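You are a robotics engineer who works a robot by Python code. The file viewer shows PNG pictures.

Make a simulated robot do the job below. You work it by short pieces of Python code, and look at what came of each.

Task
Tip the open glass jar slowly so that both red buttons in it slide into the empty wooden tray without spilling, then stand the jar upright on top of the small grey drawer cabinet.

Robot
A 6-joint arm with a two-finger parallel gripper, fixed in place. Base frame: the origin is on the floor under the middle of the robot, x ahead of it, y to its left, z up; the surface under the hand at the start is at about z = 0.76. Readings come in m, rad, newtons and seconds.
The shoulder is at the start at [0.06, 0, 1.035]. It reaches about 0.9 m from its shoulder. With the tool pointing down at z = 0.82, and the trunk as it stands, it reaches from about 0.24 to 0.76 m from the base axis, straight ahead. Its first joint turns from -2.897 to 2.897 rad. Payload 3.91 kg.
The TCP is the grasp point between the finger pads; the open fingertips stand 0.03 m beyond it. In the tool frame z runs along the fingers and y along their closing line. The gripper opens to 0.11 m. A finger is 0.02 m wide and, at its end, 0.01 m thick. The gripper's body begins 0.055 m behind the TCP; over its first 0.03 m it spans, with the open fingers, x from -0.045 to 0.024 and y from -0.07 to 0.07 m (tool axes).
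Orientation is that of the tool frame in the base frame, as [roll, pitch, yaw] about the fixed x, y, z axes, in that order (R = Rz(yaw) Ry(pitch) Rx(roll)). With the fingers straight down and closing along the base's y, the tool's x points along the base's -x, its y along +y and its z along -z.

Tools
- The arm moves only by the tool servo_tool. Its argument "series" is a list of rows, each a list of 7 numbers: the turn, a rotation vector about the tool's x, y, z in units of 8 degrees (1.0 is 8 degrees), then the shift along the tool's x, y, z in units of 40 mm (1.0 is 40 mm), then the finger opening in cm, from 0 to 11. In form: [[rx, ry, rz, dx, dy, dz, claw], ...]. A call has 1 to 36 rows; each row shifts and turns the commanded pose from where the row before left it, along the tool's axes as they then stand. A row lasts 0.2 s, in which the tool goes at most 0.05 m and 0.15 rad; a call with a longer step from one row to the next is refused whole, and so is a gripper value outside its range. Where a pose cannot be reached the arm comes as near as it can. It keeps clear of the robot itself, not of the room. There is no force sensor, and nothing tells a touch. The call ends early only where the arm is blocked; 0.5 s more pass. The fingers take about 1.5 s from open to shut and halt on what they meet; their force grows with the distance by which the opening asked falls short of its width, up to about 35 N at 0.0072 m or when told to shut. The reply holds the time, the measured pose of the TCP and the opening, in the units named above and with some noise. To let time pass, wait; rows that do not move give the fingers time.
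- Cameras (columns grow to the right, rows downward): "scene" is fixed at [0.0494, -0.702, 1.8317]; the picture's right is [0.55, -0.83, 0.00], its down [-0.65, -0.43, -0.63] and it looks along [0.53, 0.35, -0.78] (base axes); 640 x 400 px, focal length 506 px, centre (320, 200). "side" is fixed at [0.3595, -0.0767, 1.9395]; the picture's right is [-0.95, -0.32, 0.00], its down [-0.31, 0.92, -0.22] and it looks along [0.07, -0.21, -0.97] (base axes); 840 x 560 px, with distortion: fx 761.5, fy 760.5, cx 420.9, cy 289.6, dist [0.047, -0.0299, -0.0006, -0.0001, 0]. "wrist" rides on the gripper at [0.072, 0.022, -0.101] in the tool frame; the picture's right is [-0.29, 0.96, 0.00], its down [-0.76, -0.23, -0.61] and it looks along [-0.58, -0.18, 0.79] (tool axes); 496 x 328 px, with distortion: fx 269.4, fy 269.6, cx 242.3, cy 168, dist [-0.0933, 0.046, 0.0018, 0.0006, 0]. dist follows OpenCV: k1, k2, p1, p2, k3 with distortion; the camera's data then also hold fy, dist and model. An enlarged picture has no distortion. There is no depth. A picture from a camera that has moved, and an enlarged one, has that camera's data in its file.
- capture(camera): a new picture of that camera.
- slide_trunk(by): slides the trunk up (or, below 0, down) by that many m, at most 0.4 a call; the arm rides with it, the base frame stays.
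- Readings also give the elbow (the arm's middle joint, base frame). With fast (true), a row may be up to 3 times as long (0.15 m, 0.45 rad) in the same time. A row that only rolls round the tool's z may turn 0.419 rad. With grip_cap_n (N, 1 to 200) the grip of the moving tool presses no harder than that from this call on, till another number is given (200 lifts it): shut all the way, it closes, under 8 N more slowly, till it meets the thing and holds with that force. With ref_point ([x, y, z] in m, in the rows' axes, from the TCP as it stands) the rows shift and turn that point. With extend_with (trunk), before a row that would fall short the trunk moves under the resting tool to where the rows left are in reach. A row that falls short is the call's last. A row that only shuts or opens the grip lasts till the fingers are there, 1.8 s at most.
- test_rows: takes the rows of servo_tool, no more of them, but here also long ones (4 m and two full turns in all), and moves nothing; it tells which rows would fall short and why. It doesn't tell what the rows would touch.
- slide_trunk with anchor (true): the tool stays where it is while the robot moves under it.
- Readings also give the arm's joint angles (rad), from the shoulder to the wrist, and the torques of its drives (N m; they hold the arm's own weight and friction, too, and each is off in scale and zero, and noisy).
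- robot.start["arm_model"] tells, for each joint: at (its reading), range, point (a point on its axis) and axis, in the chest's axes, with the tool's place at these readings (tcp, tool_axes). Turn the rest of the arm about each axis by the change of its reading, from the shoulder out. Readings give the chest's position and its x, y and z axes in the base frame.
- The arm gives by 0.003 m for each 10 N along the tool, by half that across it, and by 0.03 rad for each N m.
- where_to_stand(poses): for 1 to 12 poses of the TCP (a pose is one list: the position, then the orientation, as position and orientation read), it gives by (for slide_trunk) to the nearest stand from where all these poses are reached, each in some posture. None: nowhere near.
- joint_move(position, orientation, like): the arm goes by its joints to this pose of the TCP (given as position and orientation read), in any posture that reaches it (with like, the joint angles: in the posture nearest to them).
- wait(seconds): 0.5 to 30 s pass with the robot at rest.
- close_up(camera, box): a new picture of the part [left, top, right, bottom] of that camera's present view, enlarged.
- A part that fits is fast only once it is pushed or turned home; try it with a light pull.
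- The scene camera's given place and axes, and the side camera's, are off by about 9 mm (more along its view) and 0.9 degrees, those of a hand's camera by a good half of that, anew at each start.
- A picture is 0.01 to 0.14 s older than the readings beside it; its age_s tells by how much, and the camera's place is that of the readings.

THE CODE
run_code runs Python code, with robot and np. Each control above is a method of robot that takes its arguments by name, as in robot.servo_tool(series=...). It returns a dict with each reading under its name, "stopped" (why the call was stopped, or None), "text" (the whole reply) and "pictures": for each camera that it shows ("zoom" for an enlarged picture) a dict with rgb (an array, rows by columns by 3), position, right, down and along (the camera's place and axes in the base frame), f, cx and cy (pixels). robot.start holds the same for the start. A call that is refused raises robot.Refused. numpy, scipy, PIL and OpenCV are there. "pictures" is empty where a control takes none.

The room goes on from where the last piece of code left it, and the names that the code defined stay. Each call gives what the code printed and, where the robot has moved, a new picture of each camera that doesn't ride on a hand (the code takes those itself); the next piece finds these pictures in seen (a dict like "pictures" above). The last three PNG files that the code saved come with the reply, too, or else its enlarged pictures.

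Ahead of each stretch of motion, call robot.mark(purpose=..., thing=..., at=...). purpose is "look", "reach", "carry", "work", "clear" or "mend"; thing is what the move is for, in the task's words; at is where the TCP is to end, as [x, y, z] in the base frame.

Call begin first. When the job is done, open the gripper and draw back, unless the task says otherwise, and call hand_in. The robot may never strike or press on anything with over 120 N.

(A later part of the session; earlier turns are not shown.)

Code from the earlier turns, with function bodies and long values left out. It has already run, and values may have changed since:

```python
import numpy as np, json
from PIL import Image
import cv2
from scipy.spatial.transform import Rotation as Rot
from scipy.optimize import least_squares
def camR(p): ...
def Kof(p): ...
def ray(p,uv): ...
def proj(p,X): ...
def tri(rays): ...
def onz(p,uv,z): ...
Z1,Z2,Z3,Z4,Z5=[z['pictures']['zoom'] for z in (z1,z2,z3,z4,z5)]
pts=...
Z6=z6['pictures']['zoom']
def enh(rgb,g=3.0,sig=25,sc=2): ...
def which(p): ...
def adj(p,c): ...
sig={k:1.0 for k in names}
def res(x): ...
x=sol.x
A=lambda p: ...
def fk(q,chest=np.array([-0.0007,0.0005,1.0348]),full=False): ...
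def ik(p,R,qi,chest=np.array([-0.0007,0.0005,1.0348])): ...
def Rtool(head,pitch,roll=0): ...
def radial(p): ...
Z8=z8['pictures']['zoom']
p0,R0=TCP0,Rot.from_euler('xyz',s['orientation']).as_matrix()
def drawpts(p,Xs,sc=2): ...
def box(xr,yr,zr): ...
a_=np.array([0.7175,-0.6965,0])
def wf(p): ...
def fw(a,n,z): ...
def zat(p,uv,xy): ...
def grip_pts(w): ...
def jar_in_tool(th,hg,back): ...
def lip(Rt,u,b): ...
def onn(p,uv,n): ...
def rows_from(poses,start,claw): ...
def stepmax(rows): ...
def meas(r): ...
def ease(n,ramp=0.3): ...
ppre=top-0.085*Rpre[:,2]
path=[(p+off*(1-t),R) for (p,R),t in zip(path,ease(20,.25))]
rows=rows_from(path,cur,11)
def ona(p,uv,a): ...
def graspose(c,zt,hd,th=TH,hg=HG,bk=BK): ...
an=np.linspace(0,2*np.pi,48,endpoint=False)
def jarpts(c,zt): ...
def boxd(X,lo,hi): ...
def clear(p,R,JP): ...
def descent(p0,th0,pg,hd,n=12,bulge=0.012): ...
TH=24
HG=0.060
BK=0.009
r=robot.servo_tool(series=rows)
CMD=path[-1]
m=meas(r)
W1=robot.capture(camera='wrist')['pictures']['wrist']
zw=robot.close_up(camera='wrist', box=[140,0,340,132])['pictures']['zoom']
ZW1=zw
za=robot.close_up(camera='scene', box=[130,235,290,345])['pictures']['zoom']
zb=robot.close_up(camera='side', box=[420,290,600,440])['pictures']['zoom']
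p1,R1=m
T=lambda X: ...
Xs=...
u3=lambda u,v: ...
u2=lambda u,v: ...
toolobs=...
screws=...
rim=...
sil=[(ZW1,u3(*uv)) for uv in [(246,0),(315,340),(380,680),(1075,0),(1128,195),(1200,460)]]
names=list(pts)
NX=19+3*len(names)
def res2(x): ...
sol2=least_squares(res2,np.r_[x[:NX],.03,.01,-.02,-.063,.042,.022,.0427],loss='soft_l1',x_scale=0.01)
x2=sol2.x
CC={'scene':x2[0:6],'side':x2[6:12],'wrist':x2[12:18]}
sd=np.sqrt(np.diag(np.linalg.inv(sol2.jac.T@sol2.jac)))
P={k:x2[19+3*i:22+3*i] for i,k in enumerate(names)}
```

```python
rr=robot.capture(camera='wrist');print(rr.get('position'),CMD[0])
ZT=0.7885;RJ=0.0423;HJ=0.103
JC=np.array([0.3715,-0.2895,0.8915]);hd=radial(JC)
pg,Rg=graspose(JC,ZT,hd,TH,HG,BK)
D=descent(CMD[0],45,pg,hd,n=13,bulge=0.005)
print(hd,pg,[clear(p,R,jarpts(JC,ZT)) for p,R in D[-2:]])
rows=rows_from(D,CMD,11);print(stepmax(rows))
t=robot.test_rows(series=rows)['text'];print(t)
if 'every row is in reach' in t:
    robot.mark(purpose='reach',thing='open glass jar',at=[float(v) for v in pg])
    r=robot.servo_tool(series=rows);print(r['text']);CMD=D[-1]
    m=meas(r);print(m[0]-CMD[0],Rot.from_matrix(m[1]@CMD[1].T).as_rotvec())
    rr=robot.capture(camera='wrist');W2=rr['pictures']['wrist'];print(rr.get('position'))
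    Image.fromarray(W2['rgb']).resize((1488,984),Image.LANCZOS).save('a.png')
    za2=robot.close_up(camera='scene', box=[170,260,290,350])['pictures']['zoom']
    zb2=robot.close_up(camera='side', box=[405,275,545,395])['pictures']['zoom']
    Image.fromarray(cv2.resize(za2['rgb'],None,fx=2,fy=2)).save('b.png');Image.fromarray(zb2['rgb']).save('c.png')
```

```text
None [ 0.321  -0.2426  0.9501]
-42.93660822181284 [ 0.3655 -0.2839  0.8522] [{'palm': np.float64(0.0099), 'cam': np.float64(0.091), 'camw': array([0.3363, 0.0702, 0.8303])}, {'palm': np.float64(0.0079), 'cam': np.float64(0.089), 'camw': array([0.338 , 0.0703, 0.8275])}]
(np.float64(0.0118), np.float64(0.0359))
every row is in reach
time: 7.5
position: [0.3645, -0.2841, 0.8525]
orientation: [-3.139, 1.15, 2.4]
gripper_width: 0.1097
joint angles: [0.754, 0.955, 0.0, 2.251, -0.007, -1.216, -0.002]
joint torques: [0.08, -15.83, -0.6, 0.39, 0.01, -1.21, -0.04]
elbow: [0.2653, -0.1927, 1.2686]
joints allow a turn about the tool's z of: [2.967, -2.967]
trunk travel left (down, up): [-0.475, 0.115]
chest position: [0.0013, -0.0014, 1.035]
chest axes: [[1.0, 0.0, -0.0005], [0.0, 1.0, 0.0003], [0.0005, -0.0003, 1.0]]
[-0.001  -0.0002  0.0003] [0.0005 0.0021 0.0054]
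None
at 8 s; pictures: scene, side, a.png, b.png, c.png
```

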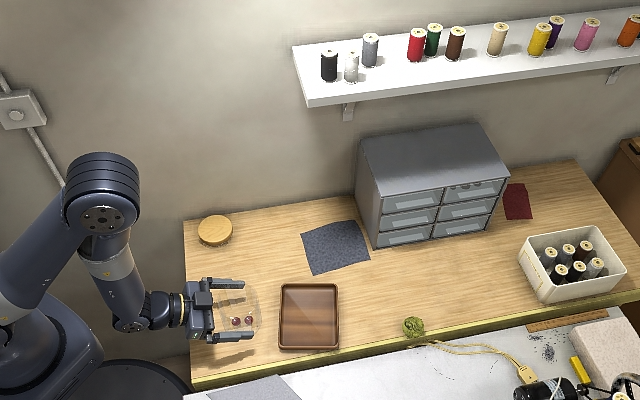

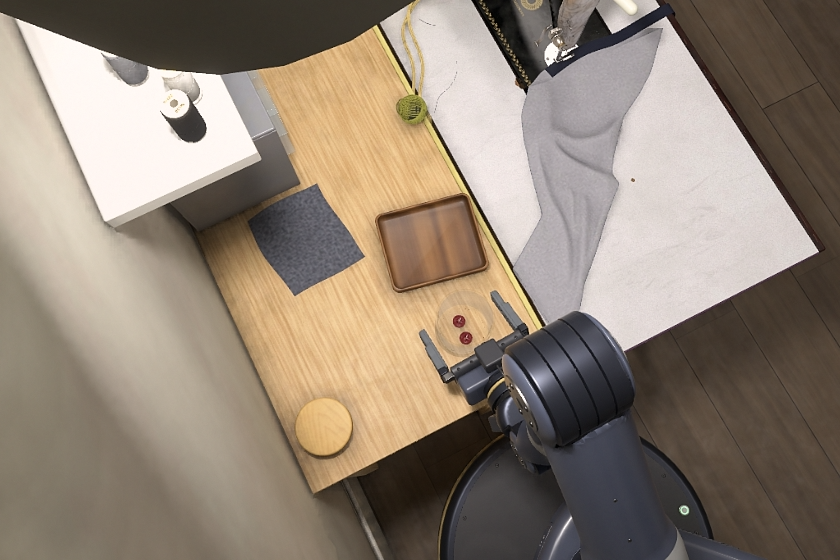

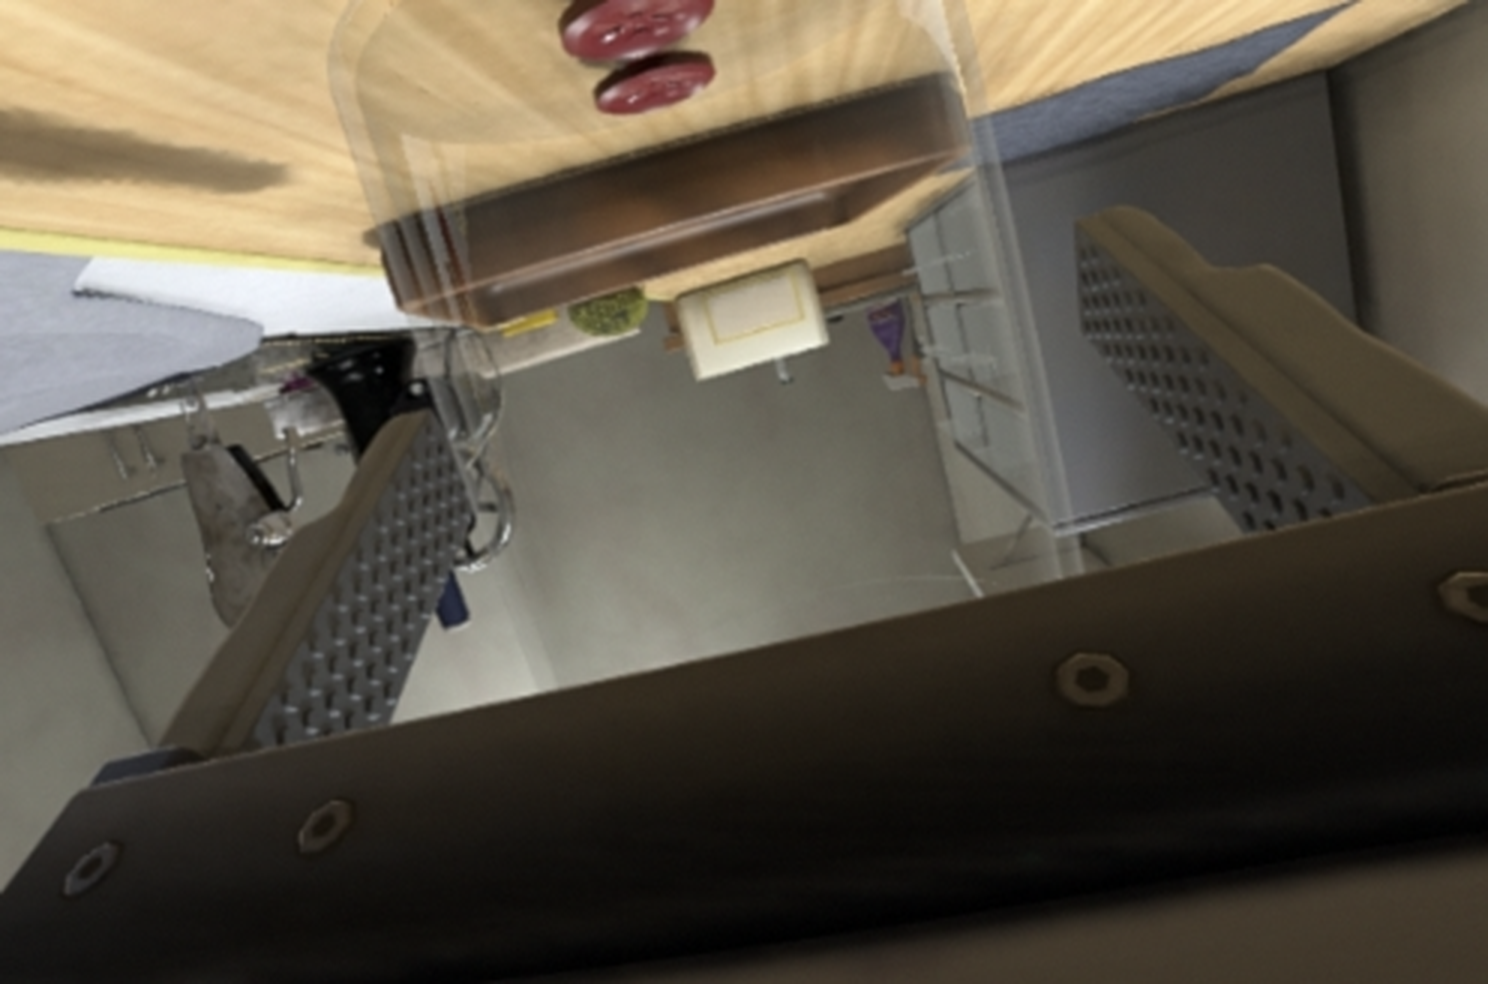

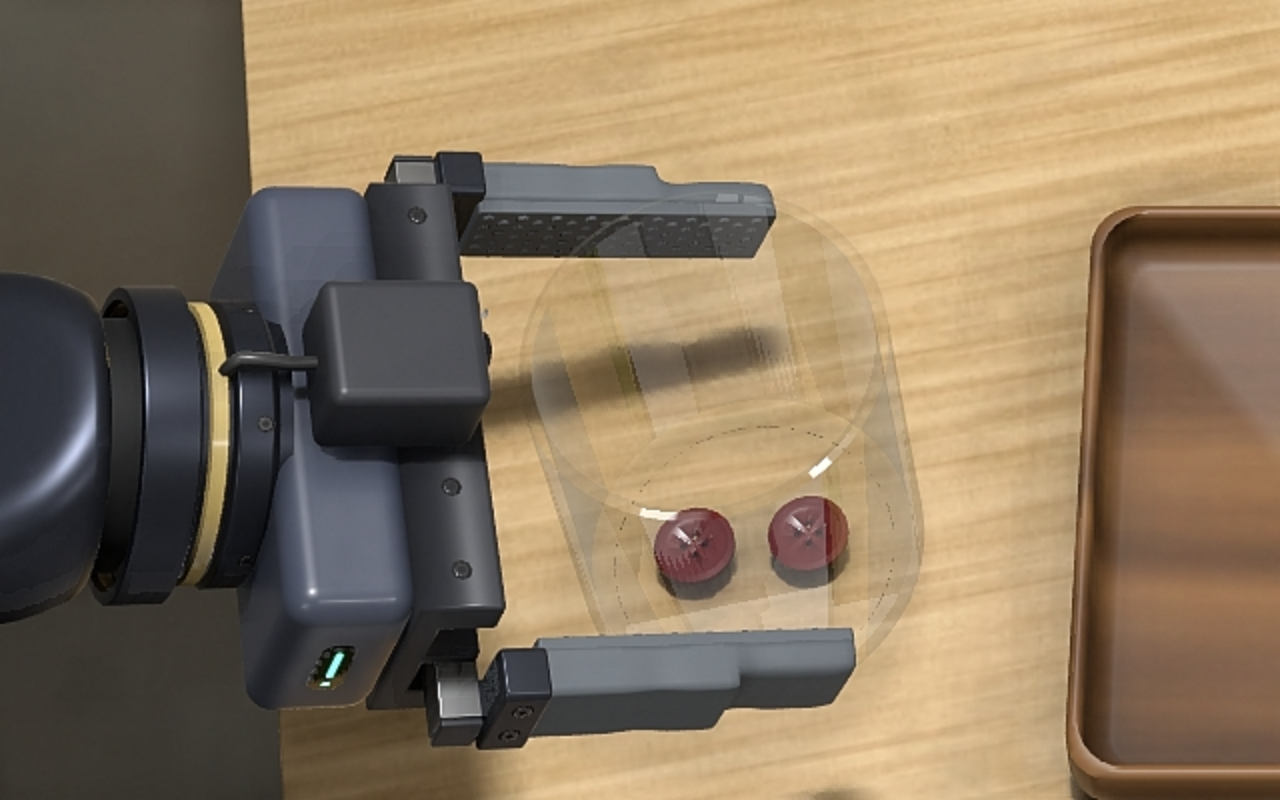

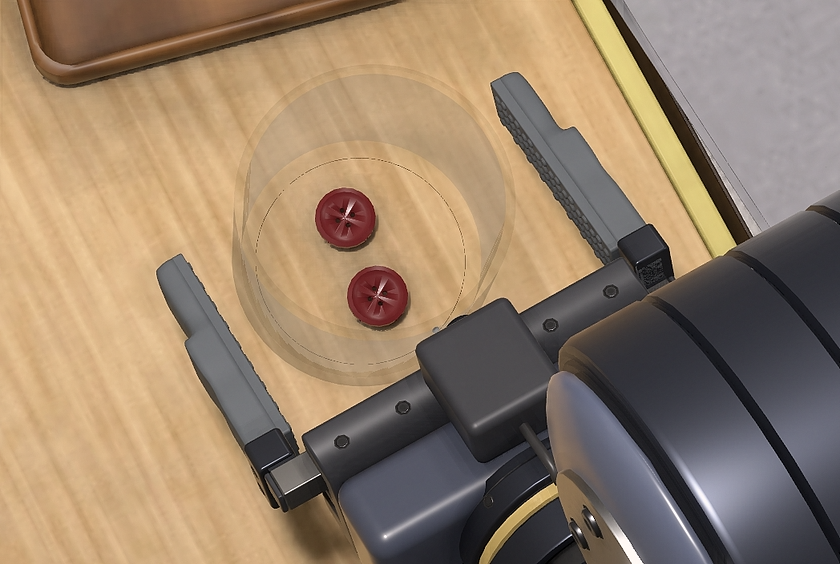

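```python
robot.mark(purpose='reach',thing='open glass jar',at=[float(v) for v in pg])
r=robot.servo_tool(series=[[0,0,0,0,0,0,0]],grip_cap_n=25);print(r['text'])
GR=meas(r)
W3=robot.capture(camera='wrist')['pictures']['wrist']
zt1=robot.close_up(camera='scene', box=[255,272,365,362])['pictures']['zoom']
zt2=robot.close_up(camera='side', box=[360,185,510,305])['pictures']['zoom']
im=cv2.resize(W3['rgb'],None,fx=3,fy=3,interpolation=cv2.INTER_CUBIC)
for X in list(jarpts(JC,ZT)[:48])+list(jarpts(JC,ZT)[-48:])+[P[k] for k in ('b1','b2','trayA(far-left)','trayB','trayC','trayD','cabtopFL','cabbotFL','cabbotBL','yarn','cloth2')]:
    uv=proj(A(W3),X)[0]
    if abs(uv).max()<2000: cv2.circle(im,tuple(int(v) for v in (uv+.5)*3),3,(0,255,0),-1)
Image.fromarray(im).save('a.png')
Image.fromarray(cv2.resize((255*(zt1['rgb']/255.)**.7).astype(np.uint8),None,fx=2,fy=2)).save('b.png');Image.fromarray(zt2['rgb']).save('c.png')
```

```text
time: 9.9
position: [0.3646, -0.2844, 0.8529]
orientation: [-3.135, 1.148, 2.403]
gripper_width: 0.0843
joint angles: [0.752, 0.951, 0.0, 2.251, -0.007, -1.208, -0.003]
joint torques: [-0.44, -16.79, -0.75, 0.06, 0.08, -1.78, -0.01]
elbow: [0.2618, -0.1935, 1.2724]
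joints allow a turn about the tool's z of: [2.967, -2.967]
trunk travel left (down, up): [-0.475, 0.115]
chest position: [0.0013, -0.0014, 1.035]
chest axes: [[1.0, 0.0, -0.0005], [0.0, 1.0, 0.0003], [0.0005, -0.0003, 1.0]]
at 10 s; pictures: scene, side, a.png, b.png, c.png
```

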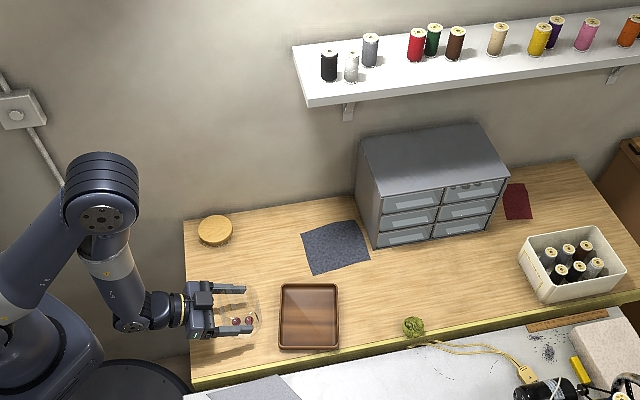

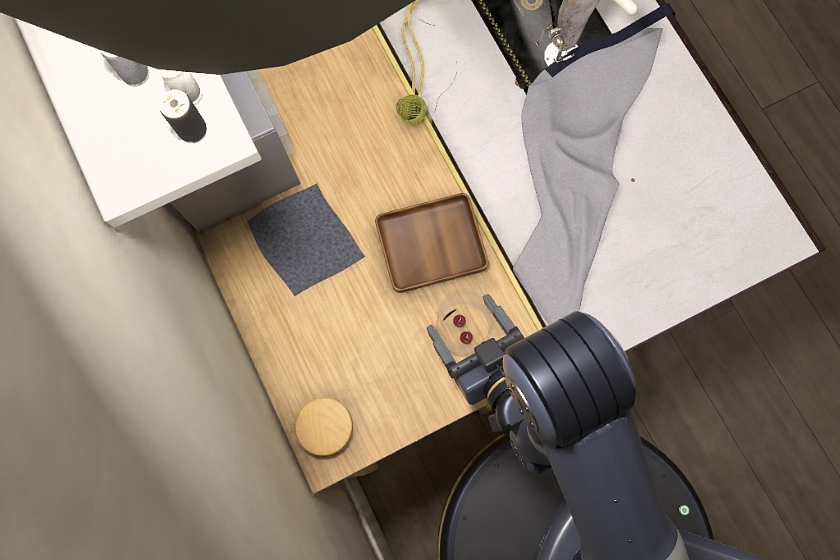

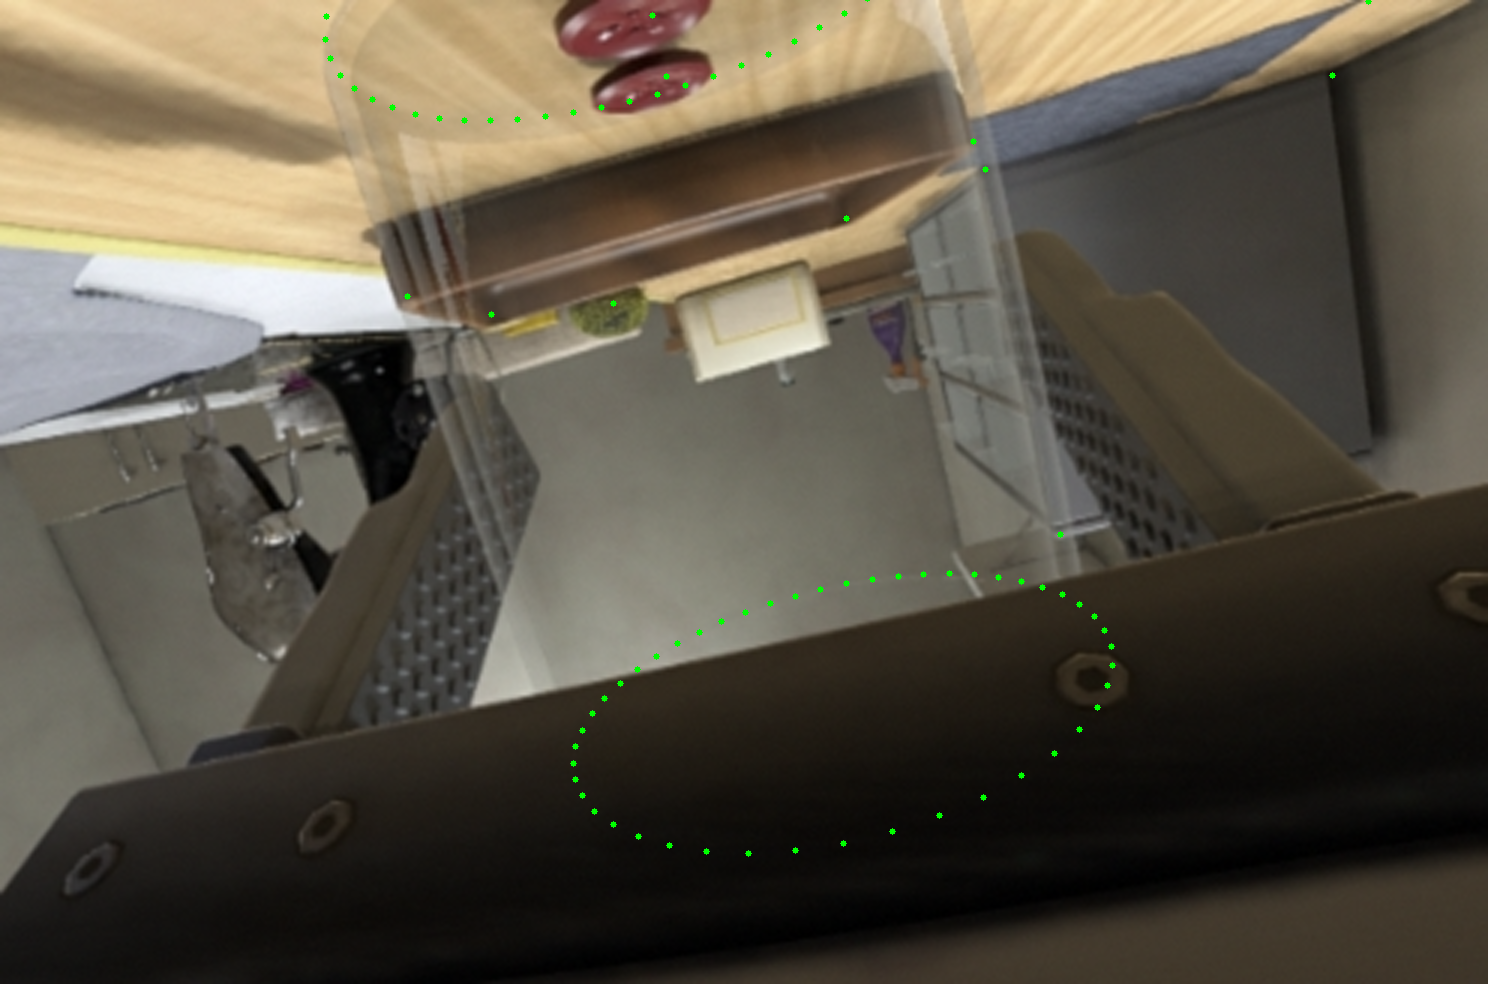

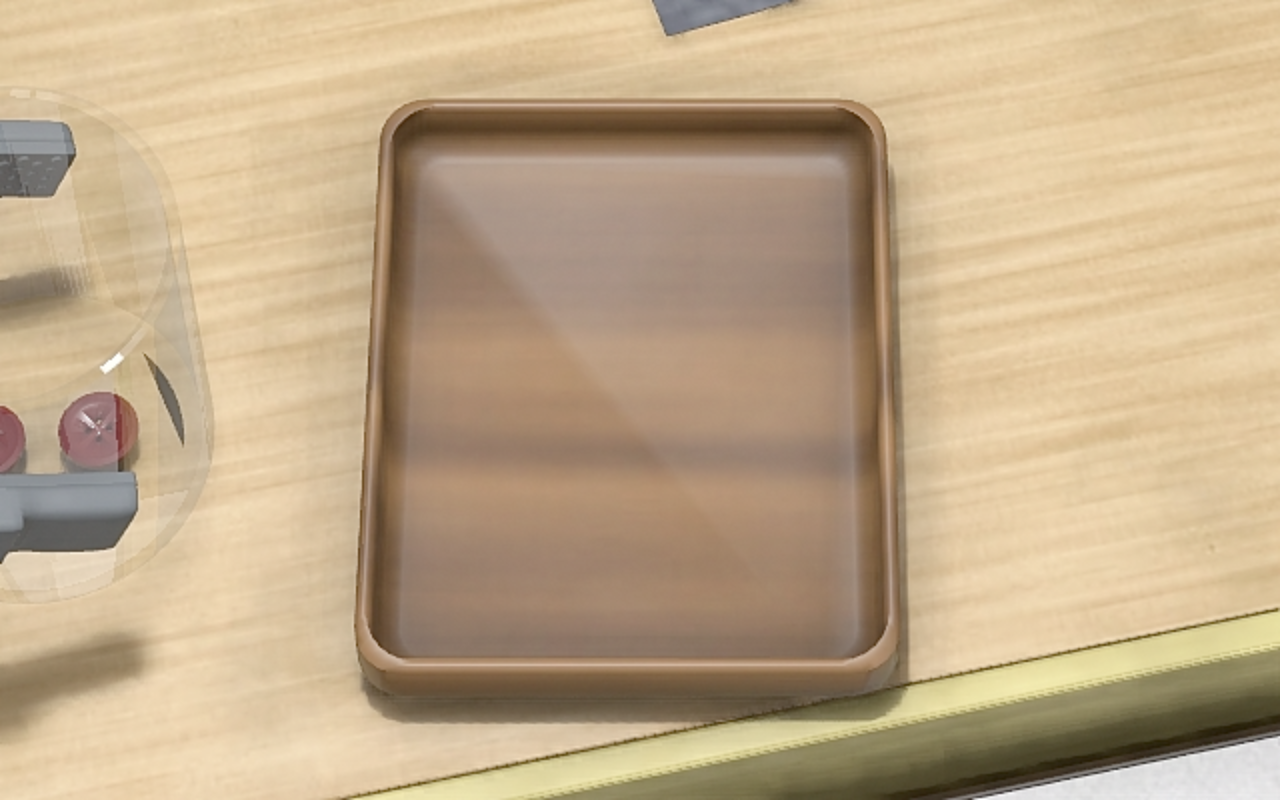

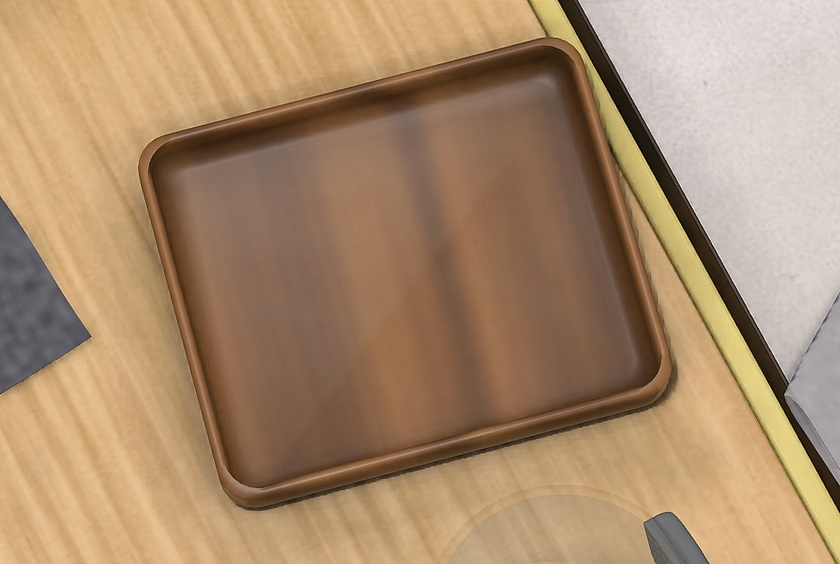

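```python
ZR=0.8095;ZF=0.795
def corner(p,l1,l2,z):
    a,b=[onz(A(p),uv,z)[:2] for uv in l1];c,d=[onz(A(p),uv,z)[:2] for uv in l2]
    t=np.linalg.solve(np.c_[b-a,c-d],c-a);return a+t[0]*(b-a)
L=[[u2(430,99),u2(830,99)],[u2(887,160),u2(897,620)],[u2(850,672),u2(400,672)],[u2(356,620),u2(379,150)]]
c1=np.array([corner(zt1,L[i-1],L[i],ZR) for i in range(4)])
L=[[(219,470),(140,180)],[(170,132),(535,38)],[(585,70),(670,360)],[(650,400),(270,501)]]
c2=np.array([corner(zt2,L[i-1],L[i],ZR) for i in range(4)])
print(c1,c2)
cn=(c1+c2)/2;TC=cn.mean(0);eL=(cn[0]+cn[1]-cn[2]-cn[3])/2;eS=(cn[1]+cn[2]-cn[0]-cn[3])/2
hL,hS=np.linalg.norm(eL)/2,np.linalg.norm(eS)/2;eL/=2*hL;eS/=2*hS;print(TC,hL,hS,eL,eS)
# jar in the tool frame
U=GR[1].T@np.array([0,0,1.]);B=GR[1].T@(np.array([JC[0],JC[1],ZT])-GR[0]);print(U,B)
e1=np.cross(U,[0,1,0]);e1/=np.linalg.norm(e1);e2=np.cross(U,e1)
JT=np.vstack([B+h*U+RJ*(np.outer(np.cos(an),e1)+np.outer(np.sin(an),e2)) for h in np.linspace(0,HJ,21)])
def dbox(xr,yr,zr,st=0.006):
    g=[np.linspace(a,b,max(2,int(abs(b-a)/st)+1)) for a,b in (xr,yr,zr)];return box(*g)
h=.0425
GP=np.vstack([dbox((-.01,.01),(sg*h,sg*(h+.01)),(0,.03)) for sg in(-1,1)]+[dbox((-.014,.014),(sg*h,sg*(h+.016)),(-.072,0.002)) for sg in(-1,1)]+[dbox((-.025,.025),(-.062,.062),(-.105,-.055),.01),dbox((-.048,-.02),(-.017,.017),(-.1,-.06),.01)]+[np.c_[r_*np.cos(an),r_*np.sin(an),zz+0*an] for zz,r_ in((-.11,.04),(-.135,.045),(-.205,.06))]+[np.array([.078,.024,-.109])+dbox((-.024,.024),(-.024,.024),(-.02,.02),.012)])
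def height_below(X,mg=0.008):
    l=np.abs((X[:,:2]-TC)@eL);s_=np.abs((X[:,:2]-TC)@eS)
    z=np.full(len(X),ZT);z[(l<hL+mg)&(s_<hS+mg)]=ZR;z[(l<hL-.012-mg)&(s_<hS-.012-mg)]=ZF
    z[X@a_<0.345]=0.77
    return z
def gap(p,R):
    return [float((X[:,2]-height_below(X)).min()) for X in (JT@R.T+p,GP@R.T+p)]
LIP=TC+np.array([0.016,0.003])
def pourpose(ro,be=24,lipxy=None,mg=0.009):
    lipxy=LIP if lipxy is None else lipxy
    hd=-45
    for _ in range(4):
        R=Rtool(hd,be,ro);l,uw=lip(R,U,B);p=np.r_[lipxy-l[:2],0.9];hd=radial(p)
    p[2]-=min(gap(p,R))-mg
    return p,R,p+l,uw
for ro in (60,70,80,90,100,110,120,130,140,150,160):
    p,R,l,uw=pourpose(ro);print(ro,'tilt',round(np.degrees(np.arccos(uw[2]))),'az',round(np.degrees(np.arctan2(uw[1],uw[0]))),p,'lip',l,np.round(gap(p,R),3))
```

```text
[[ 0.4879 -0.3109]
 [ 0.5593 -0.4189]
 [ 0.431  -0.5026]
 [ 0.3604 -0.3955]] [[ 0.4879 -0.3079]
 [ 0.5609 -0.4172]
 [ 0.4323 -0.5022]
 [ 0.3606 -0.3925]]
[ 0.46  -0.406] 0.07665671630618878 0.06503734162334049 [0.8344 0.5511] [ 0.5511 -0.8345]
[-0.9119 -0.0027 -0.4103] [0.0552 0.0011 0.0342]
60 tilt 54 az -142 [ 0.5154 -0.3614  0.8792] lip [ 0.476  -0.403   0.8664] [0.009 0.019]
70 tilt 63 az -145 [ 0.5155 -0.3649  0.8789] lip [ 0.476  -0.403   0.8572] [0.013 0.009]
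80 tilt 72 az -148 [ 0.5145 -0.3693  0.8795] lip [ 0.476  -0.403   0.8494] [0.018 0.009]
90 tilt 81 az -152 [ 0.5123 -0.3744  0.8787] lip [ 0.476 -0.403  0.841] [0.02  0.009]
100 tilt 89 az -156 [ 0.509  -0.3797  0.8785] lip [ 0.476 -0.403  0.834] [0.023 0.009]
110 tilt 97 az -161 [ 0.5046 -0.385   0.8789] lip [ 0.476  -0.403   0.8288] [0.025 0.009]
120 tilt 105 az -167 [ 0.4994 -0.3899  0.8768] lip [ 0.476  -0.403   0.8221] [0.024 0.009]
130 tilt 112 az -174 [ 0.4935 -0.394   0.8733] lip [ 0.476  -0.403   0.8152] [0.02  0.009]
140 tilt 118 az 179 [ 0.4875 -0.3969  0.8685] lip [ 0.476  -0.403   0.8079] [0.013 0.009]
150 tilt 124 az 170 [ 0.4818 -0.3985  0.8661] lip [ 0.476  -0.403   0.8039] [0.009 0.012]
160 tilt 128 az 159 [ 0.4772 -0.3989  0.867 ] lip [ 0.476 -0.403  0.804] [0.009 0.02 ]
at 10 s; pictures: none, as the robot has not moved
```

```python
from scipy.interpolate import PchipInterpolator as PC, CubicSpline
pe,Re,_,_=pourpose(72,mg=0.011)
ps=CMD[0];N=24;path=[]
sm=lambda t:(lambda u:u*u*(3-2*u))(np.clip(t,0,1))
for i in range(1,N+1):
    t=i/N
    xy=ps[:2]+(pe[:2]-ps[:2])*sm((t-.08)/.92)
    z=float(PC([0,.05,.3,.55,.95,1],[ps[2],ps[2]+.003,.899,.904,pe[2]+.0005,pe[2]])(t))
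    ro=72*(0.65*sm((t-.12)/.88)+0.35*np.clip((t-.12)/.88,0,1))
    p=np.r_[xy,z];path.append((p,Rtool(radial(p),24,ro)))
    print(p,round(ro),np.round(gap(*path[-1]),3))
rows=rows_from(path,CMD,0);print(stepmax(rows))
t=robot.test_rows(series=rows)['text'];print(t)
ok='every row is in reach' in t and min(min(gap(*q)) for q in path[3:])>0.008
if ok:
    robot.mark(purpose='carry',thing='open glass jar',at=[float(v) for v in pe])
    r=robot.servo_tool(series=rows);print(r['text']);CMD=path[-1]
    m=meas(r);print(m[0]-CMD[0],Rot.from_matrix(m[1]@CMD[1].T).as_rotvec())
def looks(m,sb=[255,235,385,365],db=[340,170,520,320]):
    w=robot.capture(camera='wrist')['pictures']['wrist']
    a=robot.close_up(camera='scene', box=sb)['pictures']['zoom'];b=robot.close_up(camera='side', box=db)['pictures']['zoom']
    X=np.vstack([JT[:48:2],JT[-48::2]])@m[1].T+m[0]
    for p,sc,n in((w,2.5,'a'),(a,2,'b'),(b,1.5,'c')):
        im=cv2.resize(p['rgb'],None,fx=sc,fy=sc,interpolation=cv2.INTER_CUBIC)
        for uv in proj(A(p),X):
            if abs(uv).max()<3000: cv2.circle(im,tuple(int(v) for v in (uv+.5)*sc),2,(0,255,0),-1)
        Image.fromarray(im).save(n+'.png')
    return w,a,b
if ok: LK=looks(m)
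```

```text
[ 0.3655 -0.2839  0.8545] 0 [0.001 0.028]
[ 0.3655 -0.2839  0.8592] 0 [0.006 0.032]
[ 0.3665 -0.2845  0.867 ] 0 [0.014 0.04 ]
[ 0.3692 -0.2859  0.8765] 2 [0.022 0.042]
[ 0.3734 -0.2882  0.886 ] 4 [0.031 0.041]
[ 0.3789 -0.2913  0.8939] 6 [0.037 0.049]
[ 0.3856 -0.2949  0.8986] 10 [0.04  0.054]
[ 0.3933 -0.2991  0.9001] 13 [0.04  0.057]
[ 0.4018 -0.3037  0.9014] 17 [0.025 0.06 ]
[ 0.411  -0.3088  0.9024] 21 [0.022 0.063]
[ 0.4207 -0.314   0.9032] 25 [0.02  0.053]
[ 0.4307 -0.3195  0.9038] 30 [0.018 0.05 ]
[ 0.4408 -0.325   0.904 ] 34 [0.017 0.048]
[ 0.451  -0.3306  0.9036] 39 [0.017 0.045]
[ 0.461  -0.336   0.9021] 43 [0.016 0.046]
[ 0.4706 -0.3413  0.8997] 47 [0.014 0.041]
[ 0.4797 -0.3463  0.8968] 52 [0.012 0.037]
[ 0.4882 -0.3509  0.8935] 56 [0.01  0.034]
[ 0.4958 -0.3551  0.8902] 59 [0.011 0.032]
[ 0.5024 -0.3587  0.8871] 63 [0.012 0.031]
[ 0.5078 -0.3616  0.8844] 66 [0.015 0.024]
[ 0.5119 -0.3638  0.8825] 68 [0.016 0.013]
[ 0.5145 -0.3653  0.8815] 71 [0.016 0.012]
[ 0.5154 -0.3657  0.8811] 72 [0.018 0.011]
(np.float64(0.0116), np.float64(0.077))
every row is in reach
time: 15.1
position: [0.5153, -0.364, 0.8822]
orientation: [2.013, 0.284, 1.032]
gripper_width: 0.0843
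joint angles: [0.679, 0.915, 0.0, 1.758, -0.009, -0.681, 1.262]
joint torques: [0.56, -21.78, -1.24, -3.26, -0.01, -1.66, 0.06]
elbow: [0.2693, -0.1673, 1.2785]
joints allow a turn about the tool's z of: [1.745, -4.189]
trunk travel left (down, up): [-0.475, 0.115]
chest position: [0.0016, -0.0016, 1.035]
chest axes: [[1.0, 0.0, -0.0008], [0.0, 1.0, 0.0004], [0.0008, -0.0004, 1.0]]
[-0.0001  0.0017  0.0011] [0.004  0.0025 0.0058]
at 15 s; pictures: scene, side, a.png, b.png, c.png
```

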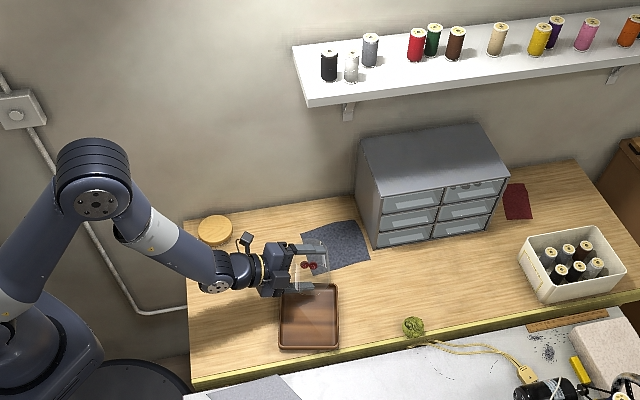

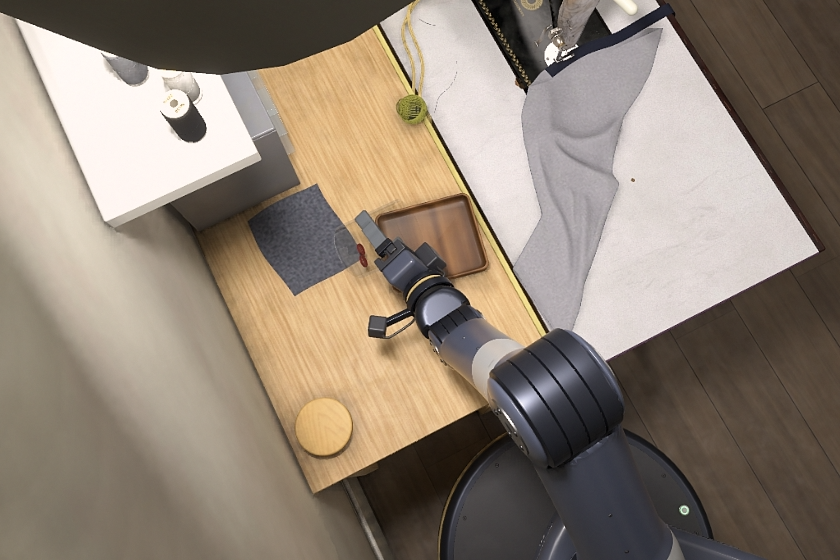

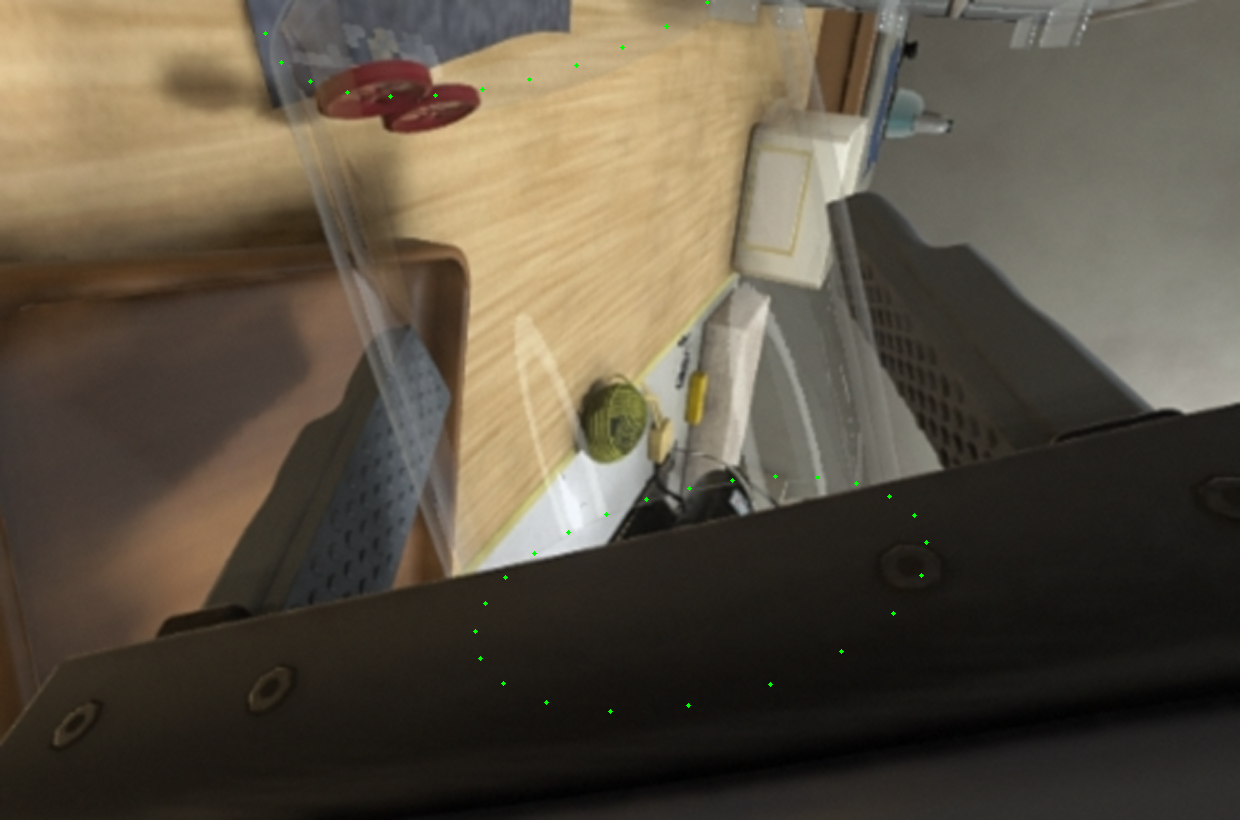

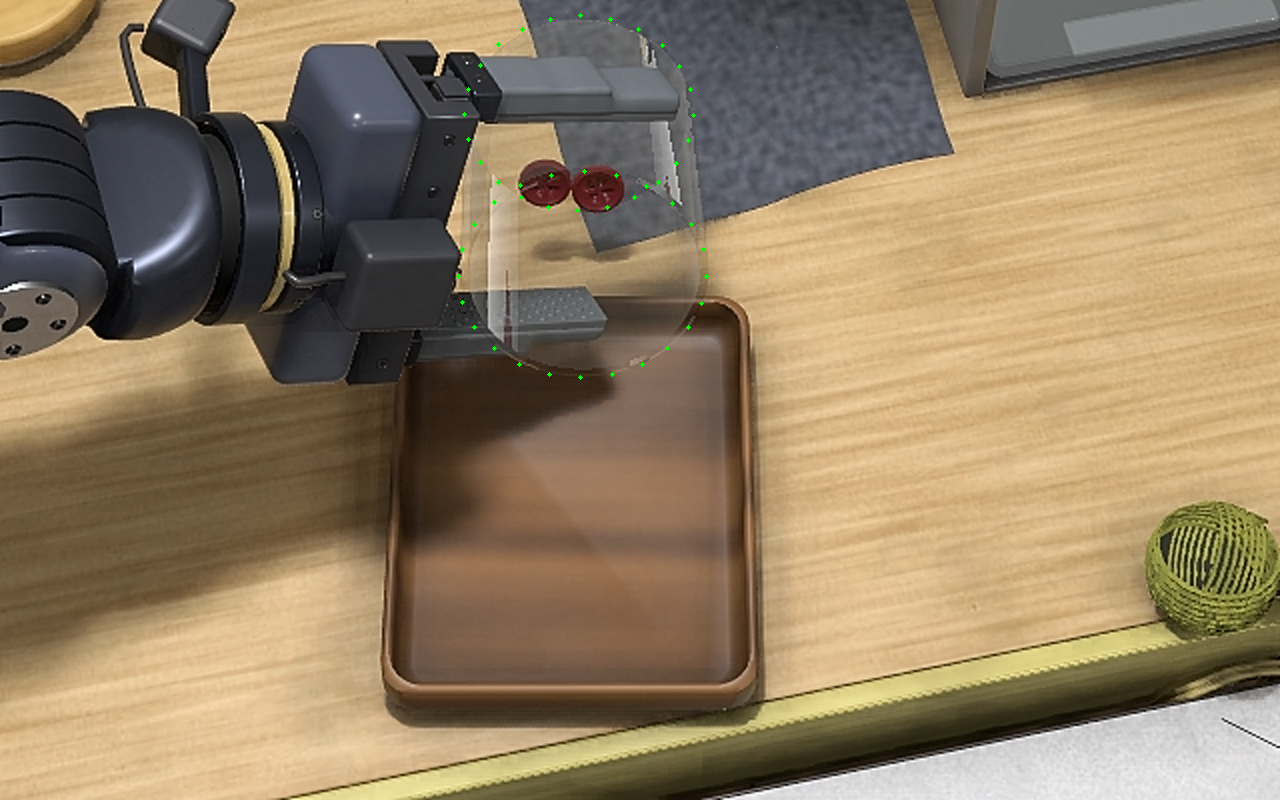

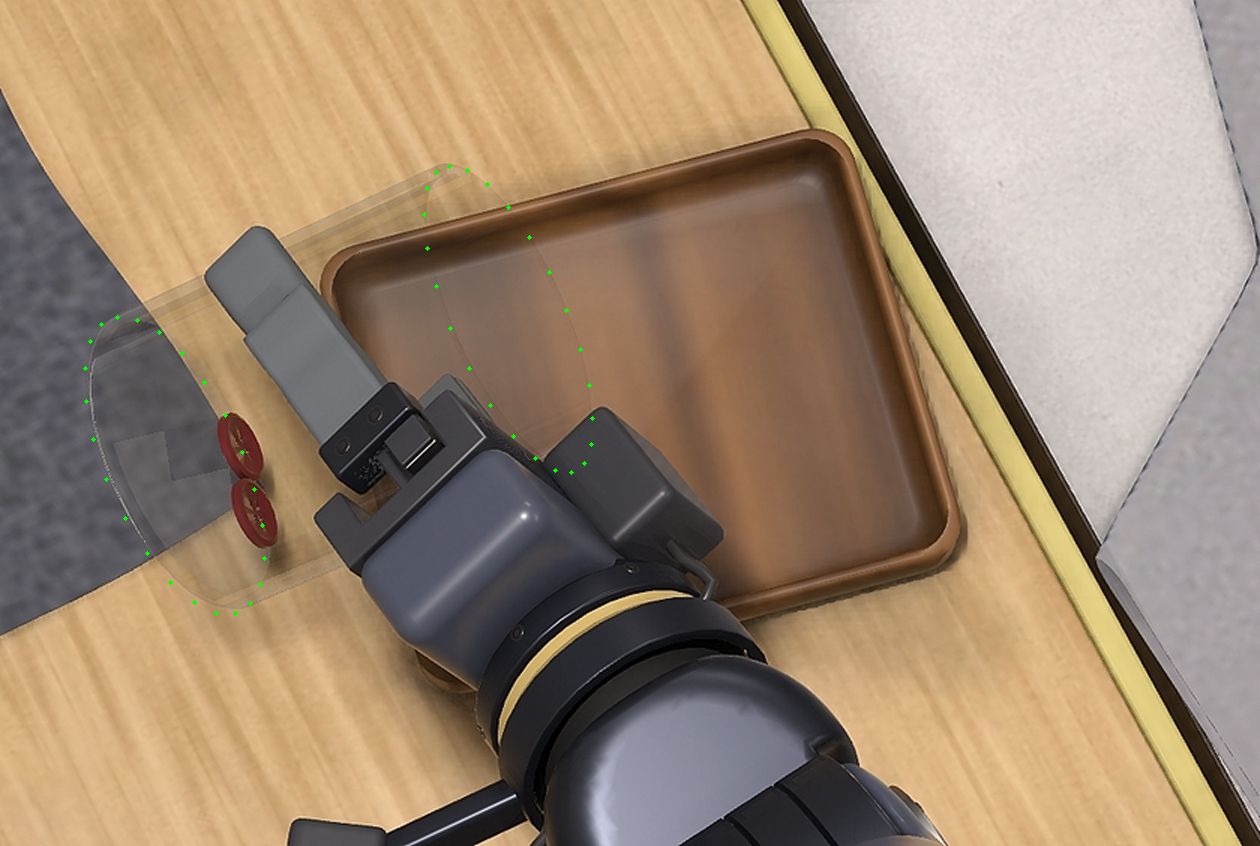

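```python
ros=np.arange(72,171,2.)
PP=np.array([pourpose(ro,mg=0.008)[0] for ro in ros])
from scipy.ndimage import gaussian_filter1d, maximum_filter1d
PP[:,2]=gaussian_filter1d(maximum_filter1d(PP[:,2],3,mode='nearest'),2,mode='nearest')
PP+= (CMD[0]-PP[0])*np.clip(1-(ros-72)/20,0,1)[:,None]
pf=CubicSpline(ros,PP)
def pp_(ro): p=pf(ro);return p,Rtool(radial(p),24,ro)
path=[pp_(72+(128-72)*t) for t in ease(36,.1)]
for q in path[::4]+[path[-1]]:
    l,uw=lip(q[1],U,B);print(q[0],q[0]+l,round(np.degrees(np.arccos(uw[2]))),np.round(gap(*q),3))
rows=rows_from(path,CMD,0);print(stepmax(rows))
t=robot.test_rows(series=rows)['text'];print(t)
if 'every row is in reach' in t and min(min(gap(*q)) for q in path)>0.006:
    robot.mark(purpose='work',thing='open glass jar',at=[float(v) for v in path[-1][0]])
    r=robot.servo_tool(series=rows);print(r['text']);CMD=path[-1]
    m=meas(r);print(m[0]-CMD[0],Rot.from_matrix(m[1]@CMD[1].T).as_rotvec())
    LK=looks(m)
```

```text
[ 0.5153 -0.3659  0.8811] [ 0.476  -0.403   0.8574] 65 [0.018 0.011]
[ 0.5147 -0.3685  0.8804] [ 0.476  -0.403   0.8517] 70 [0.018 0.01 ]
[ 0.5135 -0.3718  0.8793] [ 0.476  -0.403   0.8454] 76 [0.019 0.009]
[ 0.5118 -0.3752  0.878 ] [ 0.476  -0.403   0.8391] 82 [0.02  0.008]
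[ 0.5096 -0.3788  0.8781] [ 0.476  -0.403   0.8347] 87 [0.022 0.008]
[ 0.5069 -0.3824  0.8783] [ 0.476  -0.403   0.8309] 93 [0.024 0.008]
[ 0.5038 -0.3859  0.8778] [ 0.476  -0.403   0.8268] 98 [0.024 0.008]
[ 0.5002 -0.3892  0.8766] [ 0.476  -0.403   0.8226] 103 [0.024 0.008]
[ 0.4964 -0.3921  0.8747] [ 0.476  -0.403   0.8181] 108 [0.023 0.009]
[ 0.4947 -0.3932  0.8738] [ 0.476  -0.403   0.8162] 110 [0.021 0.009]
(np.float64(0.0013), np.float64(0.0301))
every row is in reach
time: 22.5
position: [0.495, -0.3914, 0.8766]
orientation: [2.089, -0.595, 0.524]
gripper_width: 0.0843
joint angles: [0.73, 0.937, 0.0, 1.747, 0.012, -0.693, 2.227]
joint torques: [-0.48, -22.0, -1.0, -3.36, 0.05, -1.65, 0.03]
elbow: [0.2672, -0.1828, 1.2762]
joints allow a turn about the tool's z of: [0.698, -5.236]
trunk travel left (down, up): [-0.475, 0.115]
chest position: [0.0016, -0.0016, 1.035]
chest axes: [[1.0, 0.0, -0.0008], [0.0, 1.0, 0.0005], [0.0008, -0.0005, 1.0]]
[0.0003 0.0018 0.0028] [ 0.0016  0.0036 -0.0011]
at 23 s; pictures: scene, side, a.png, b.png, c.png
```

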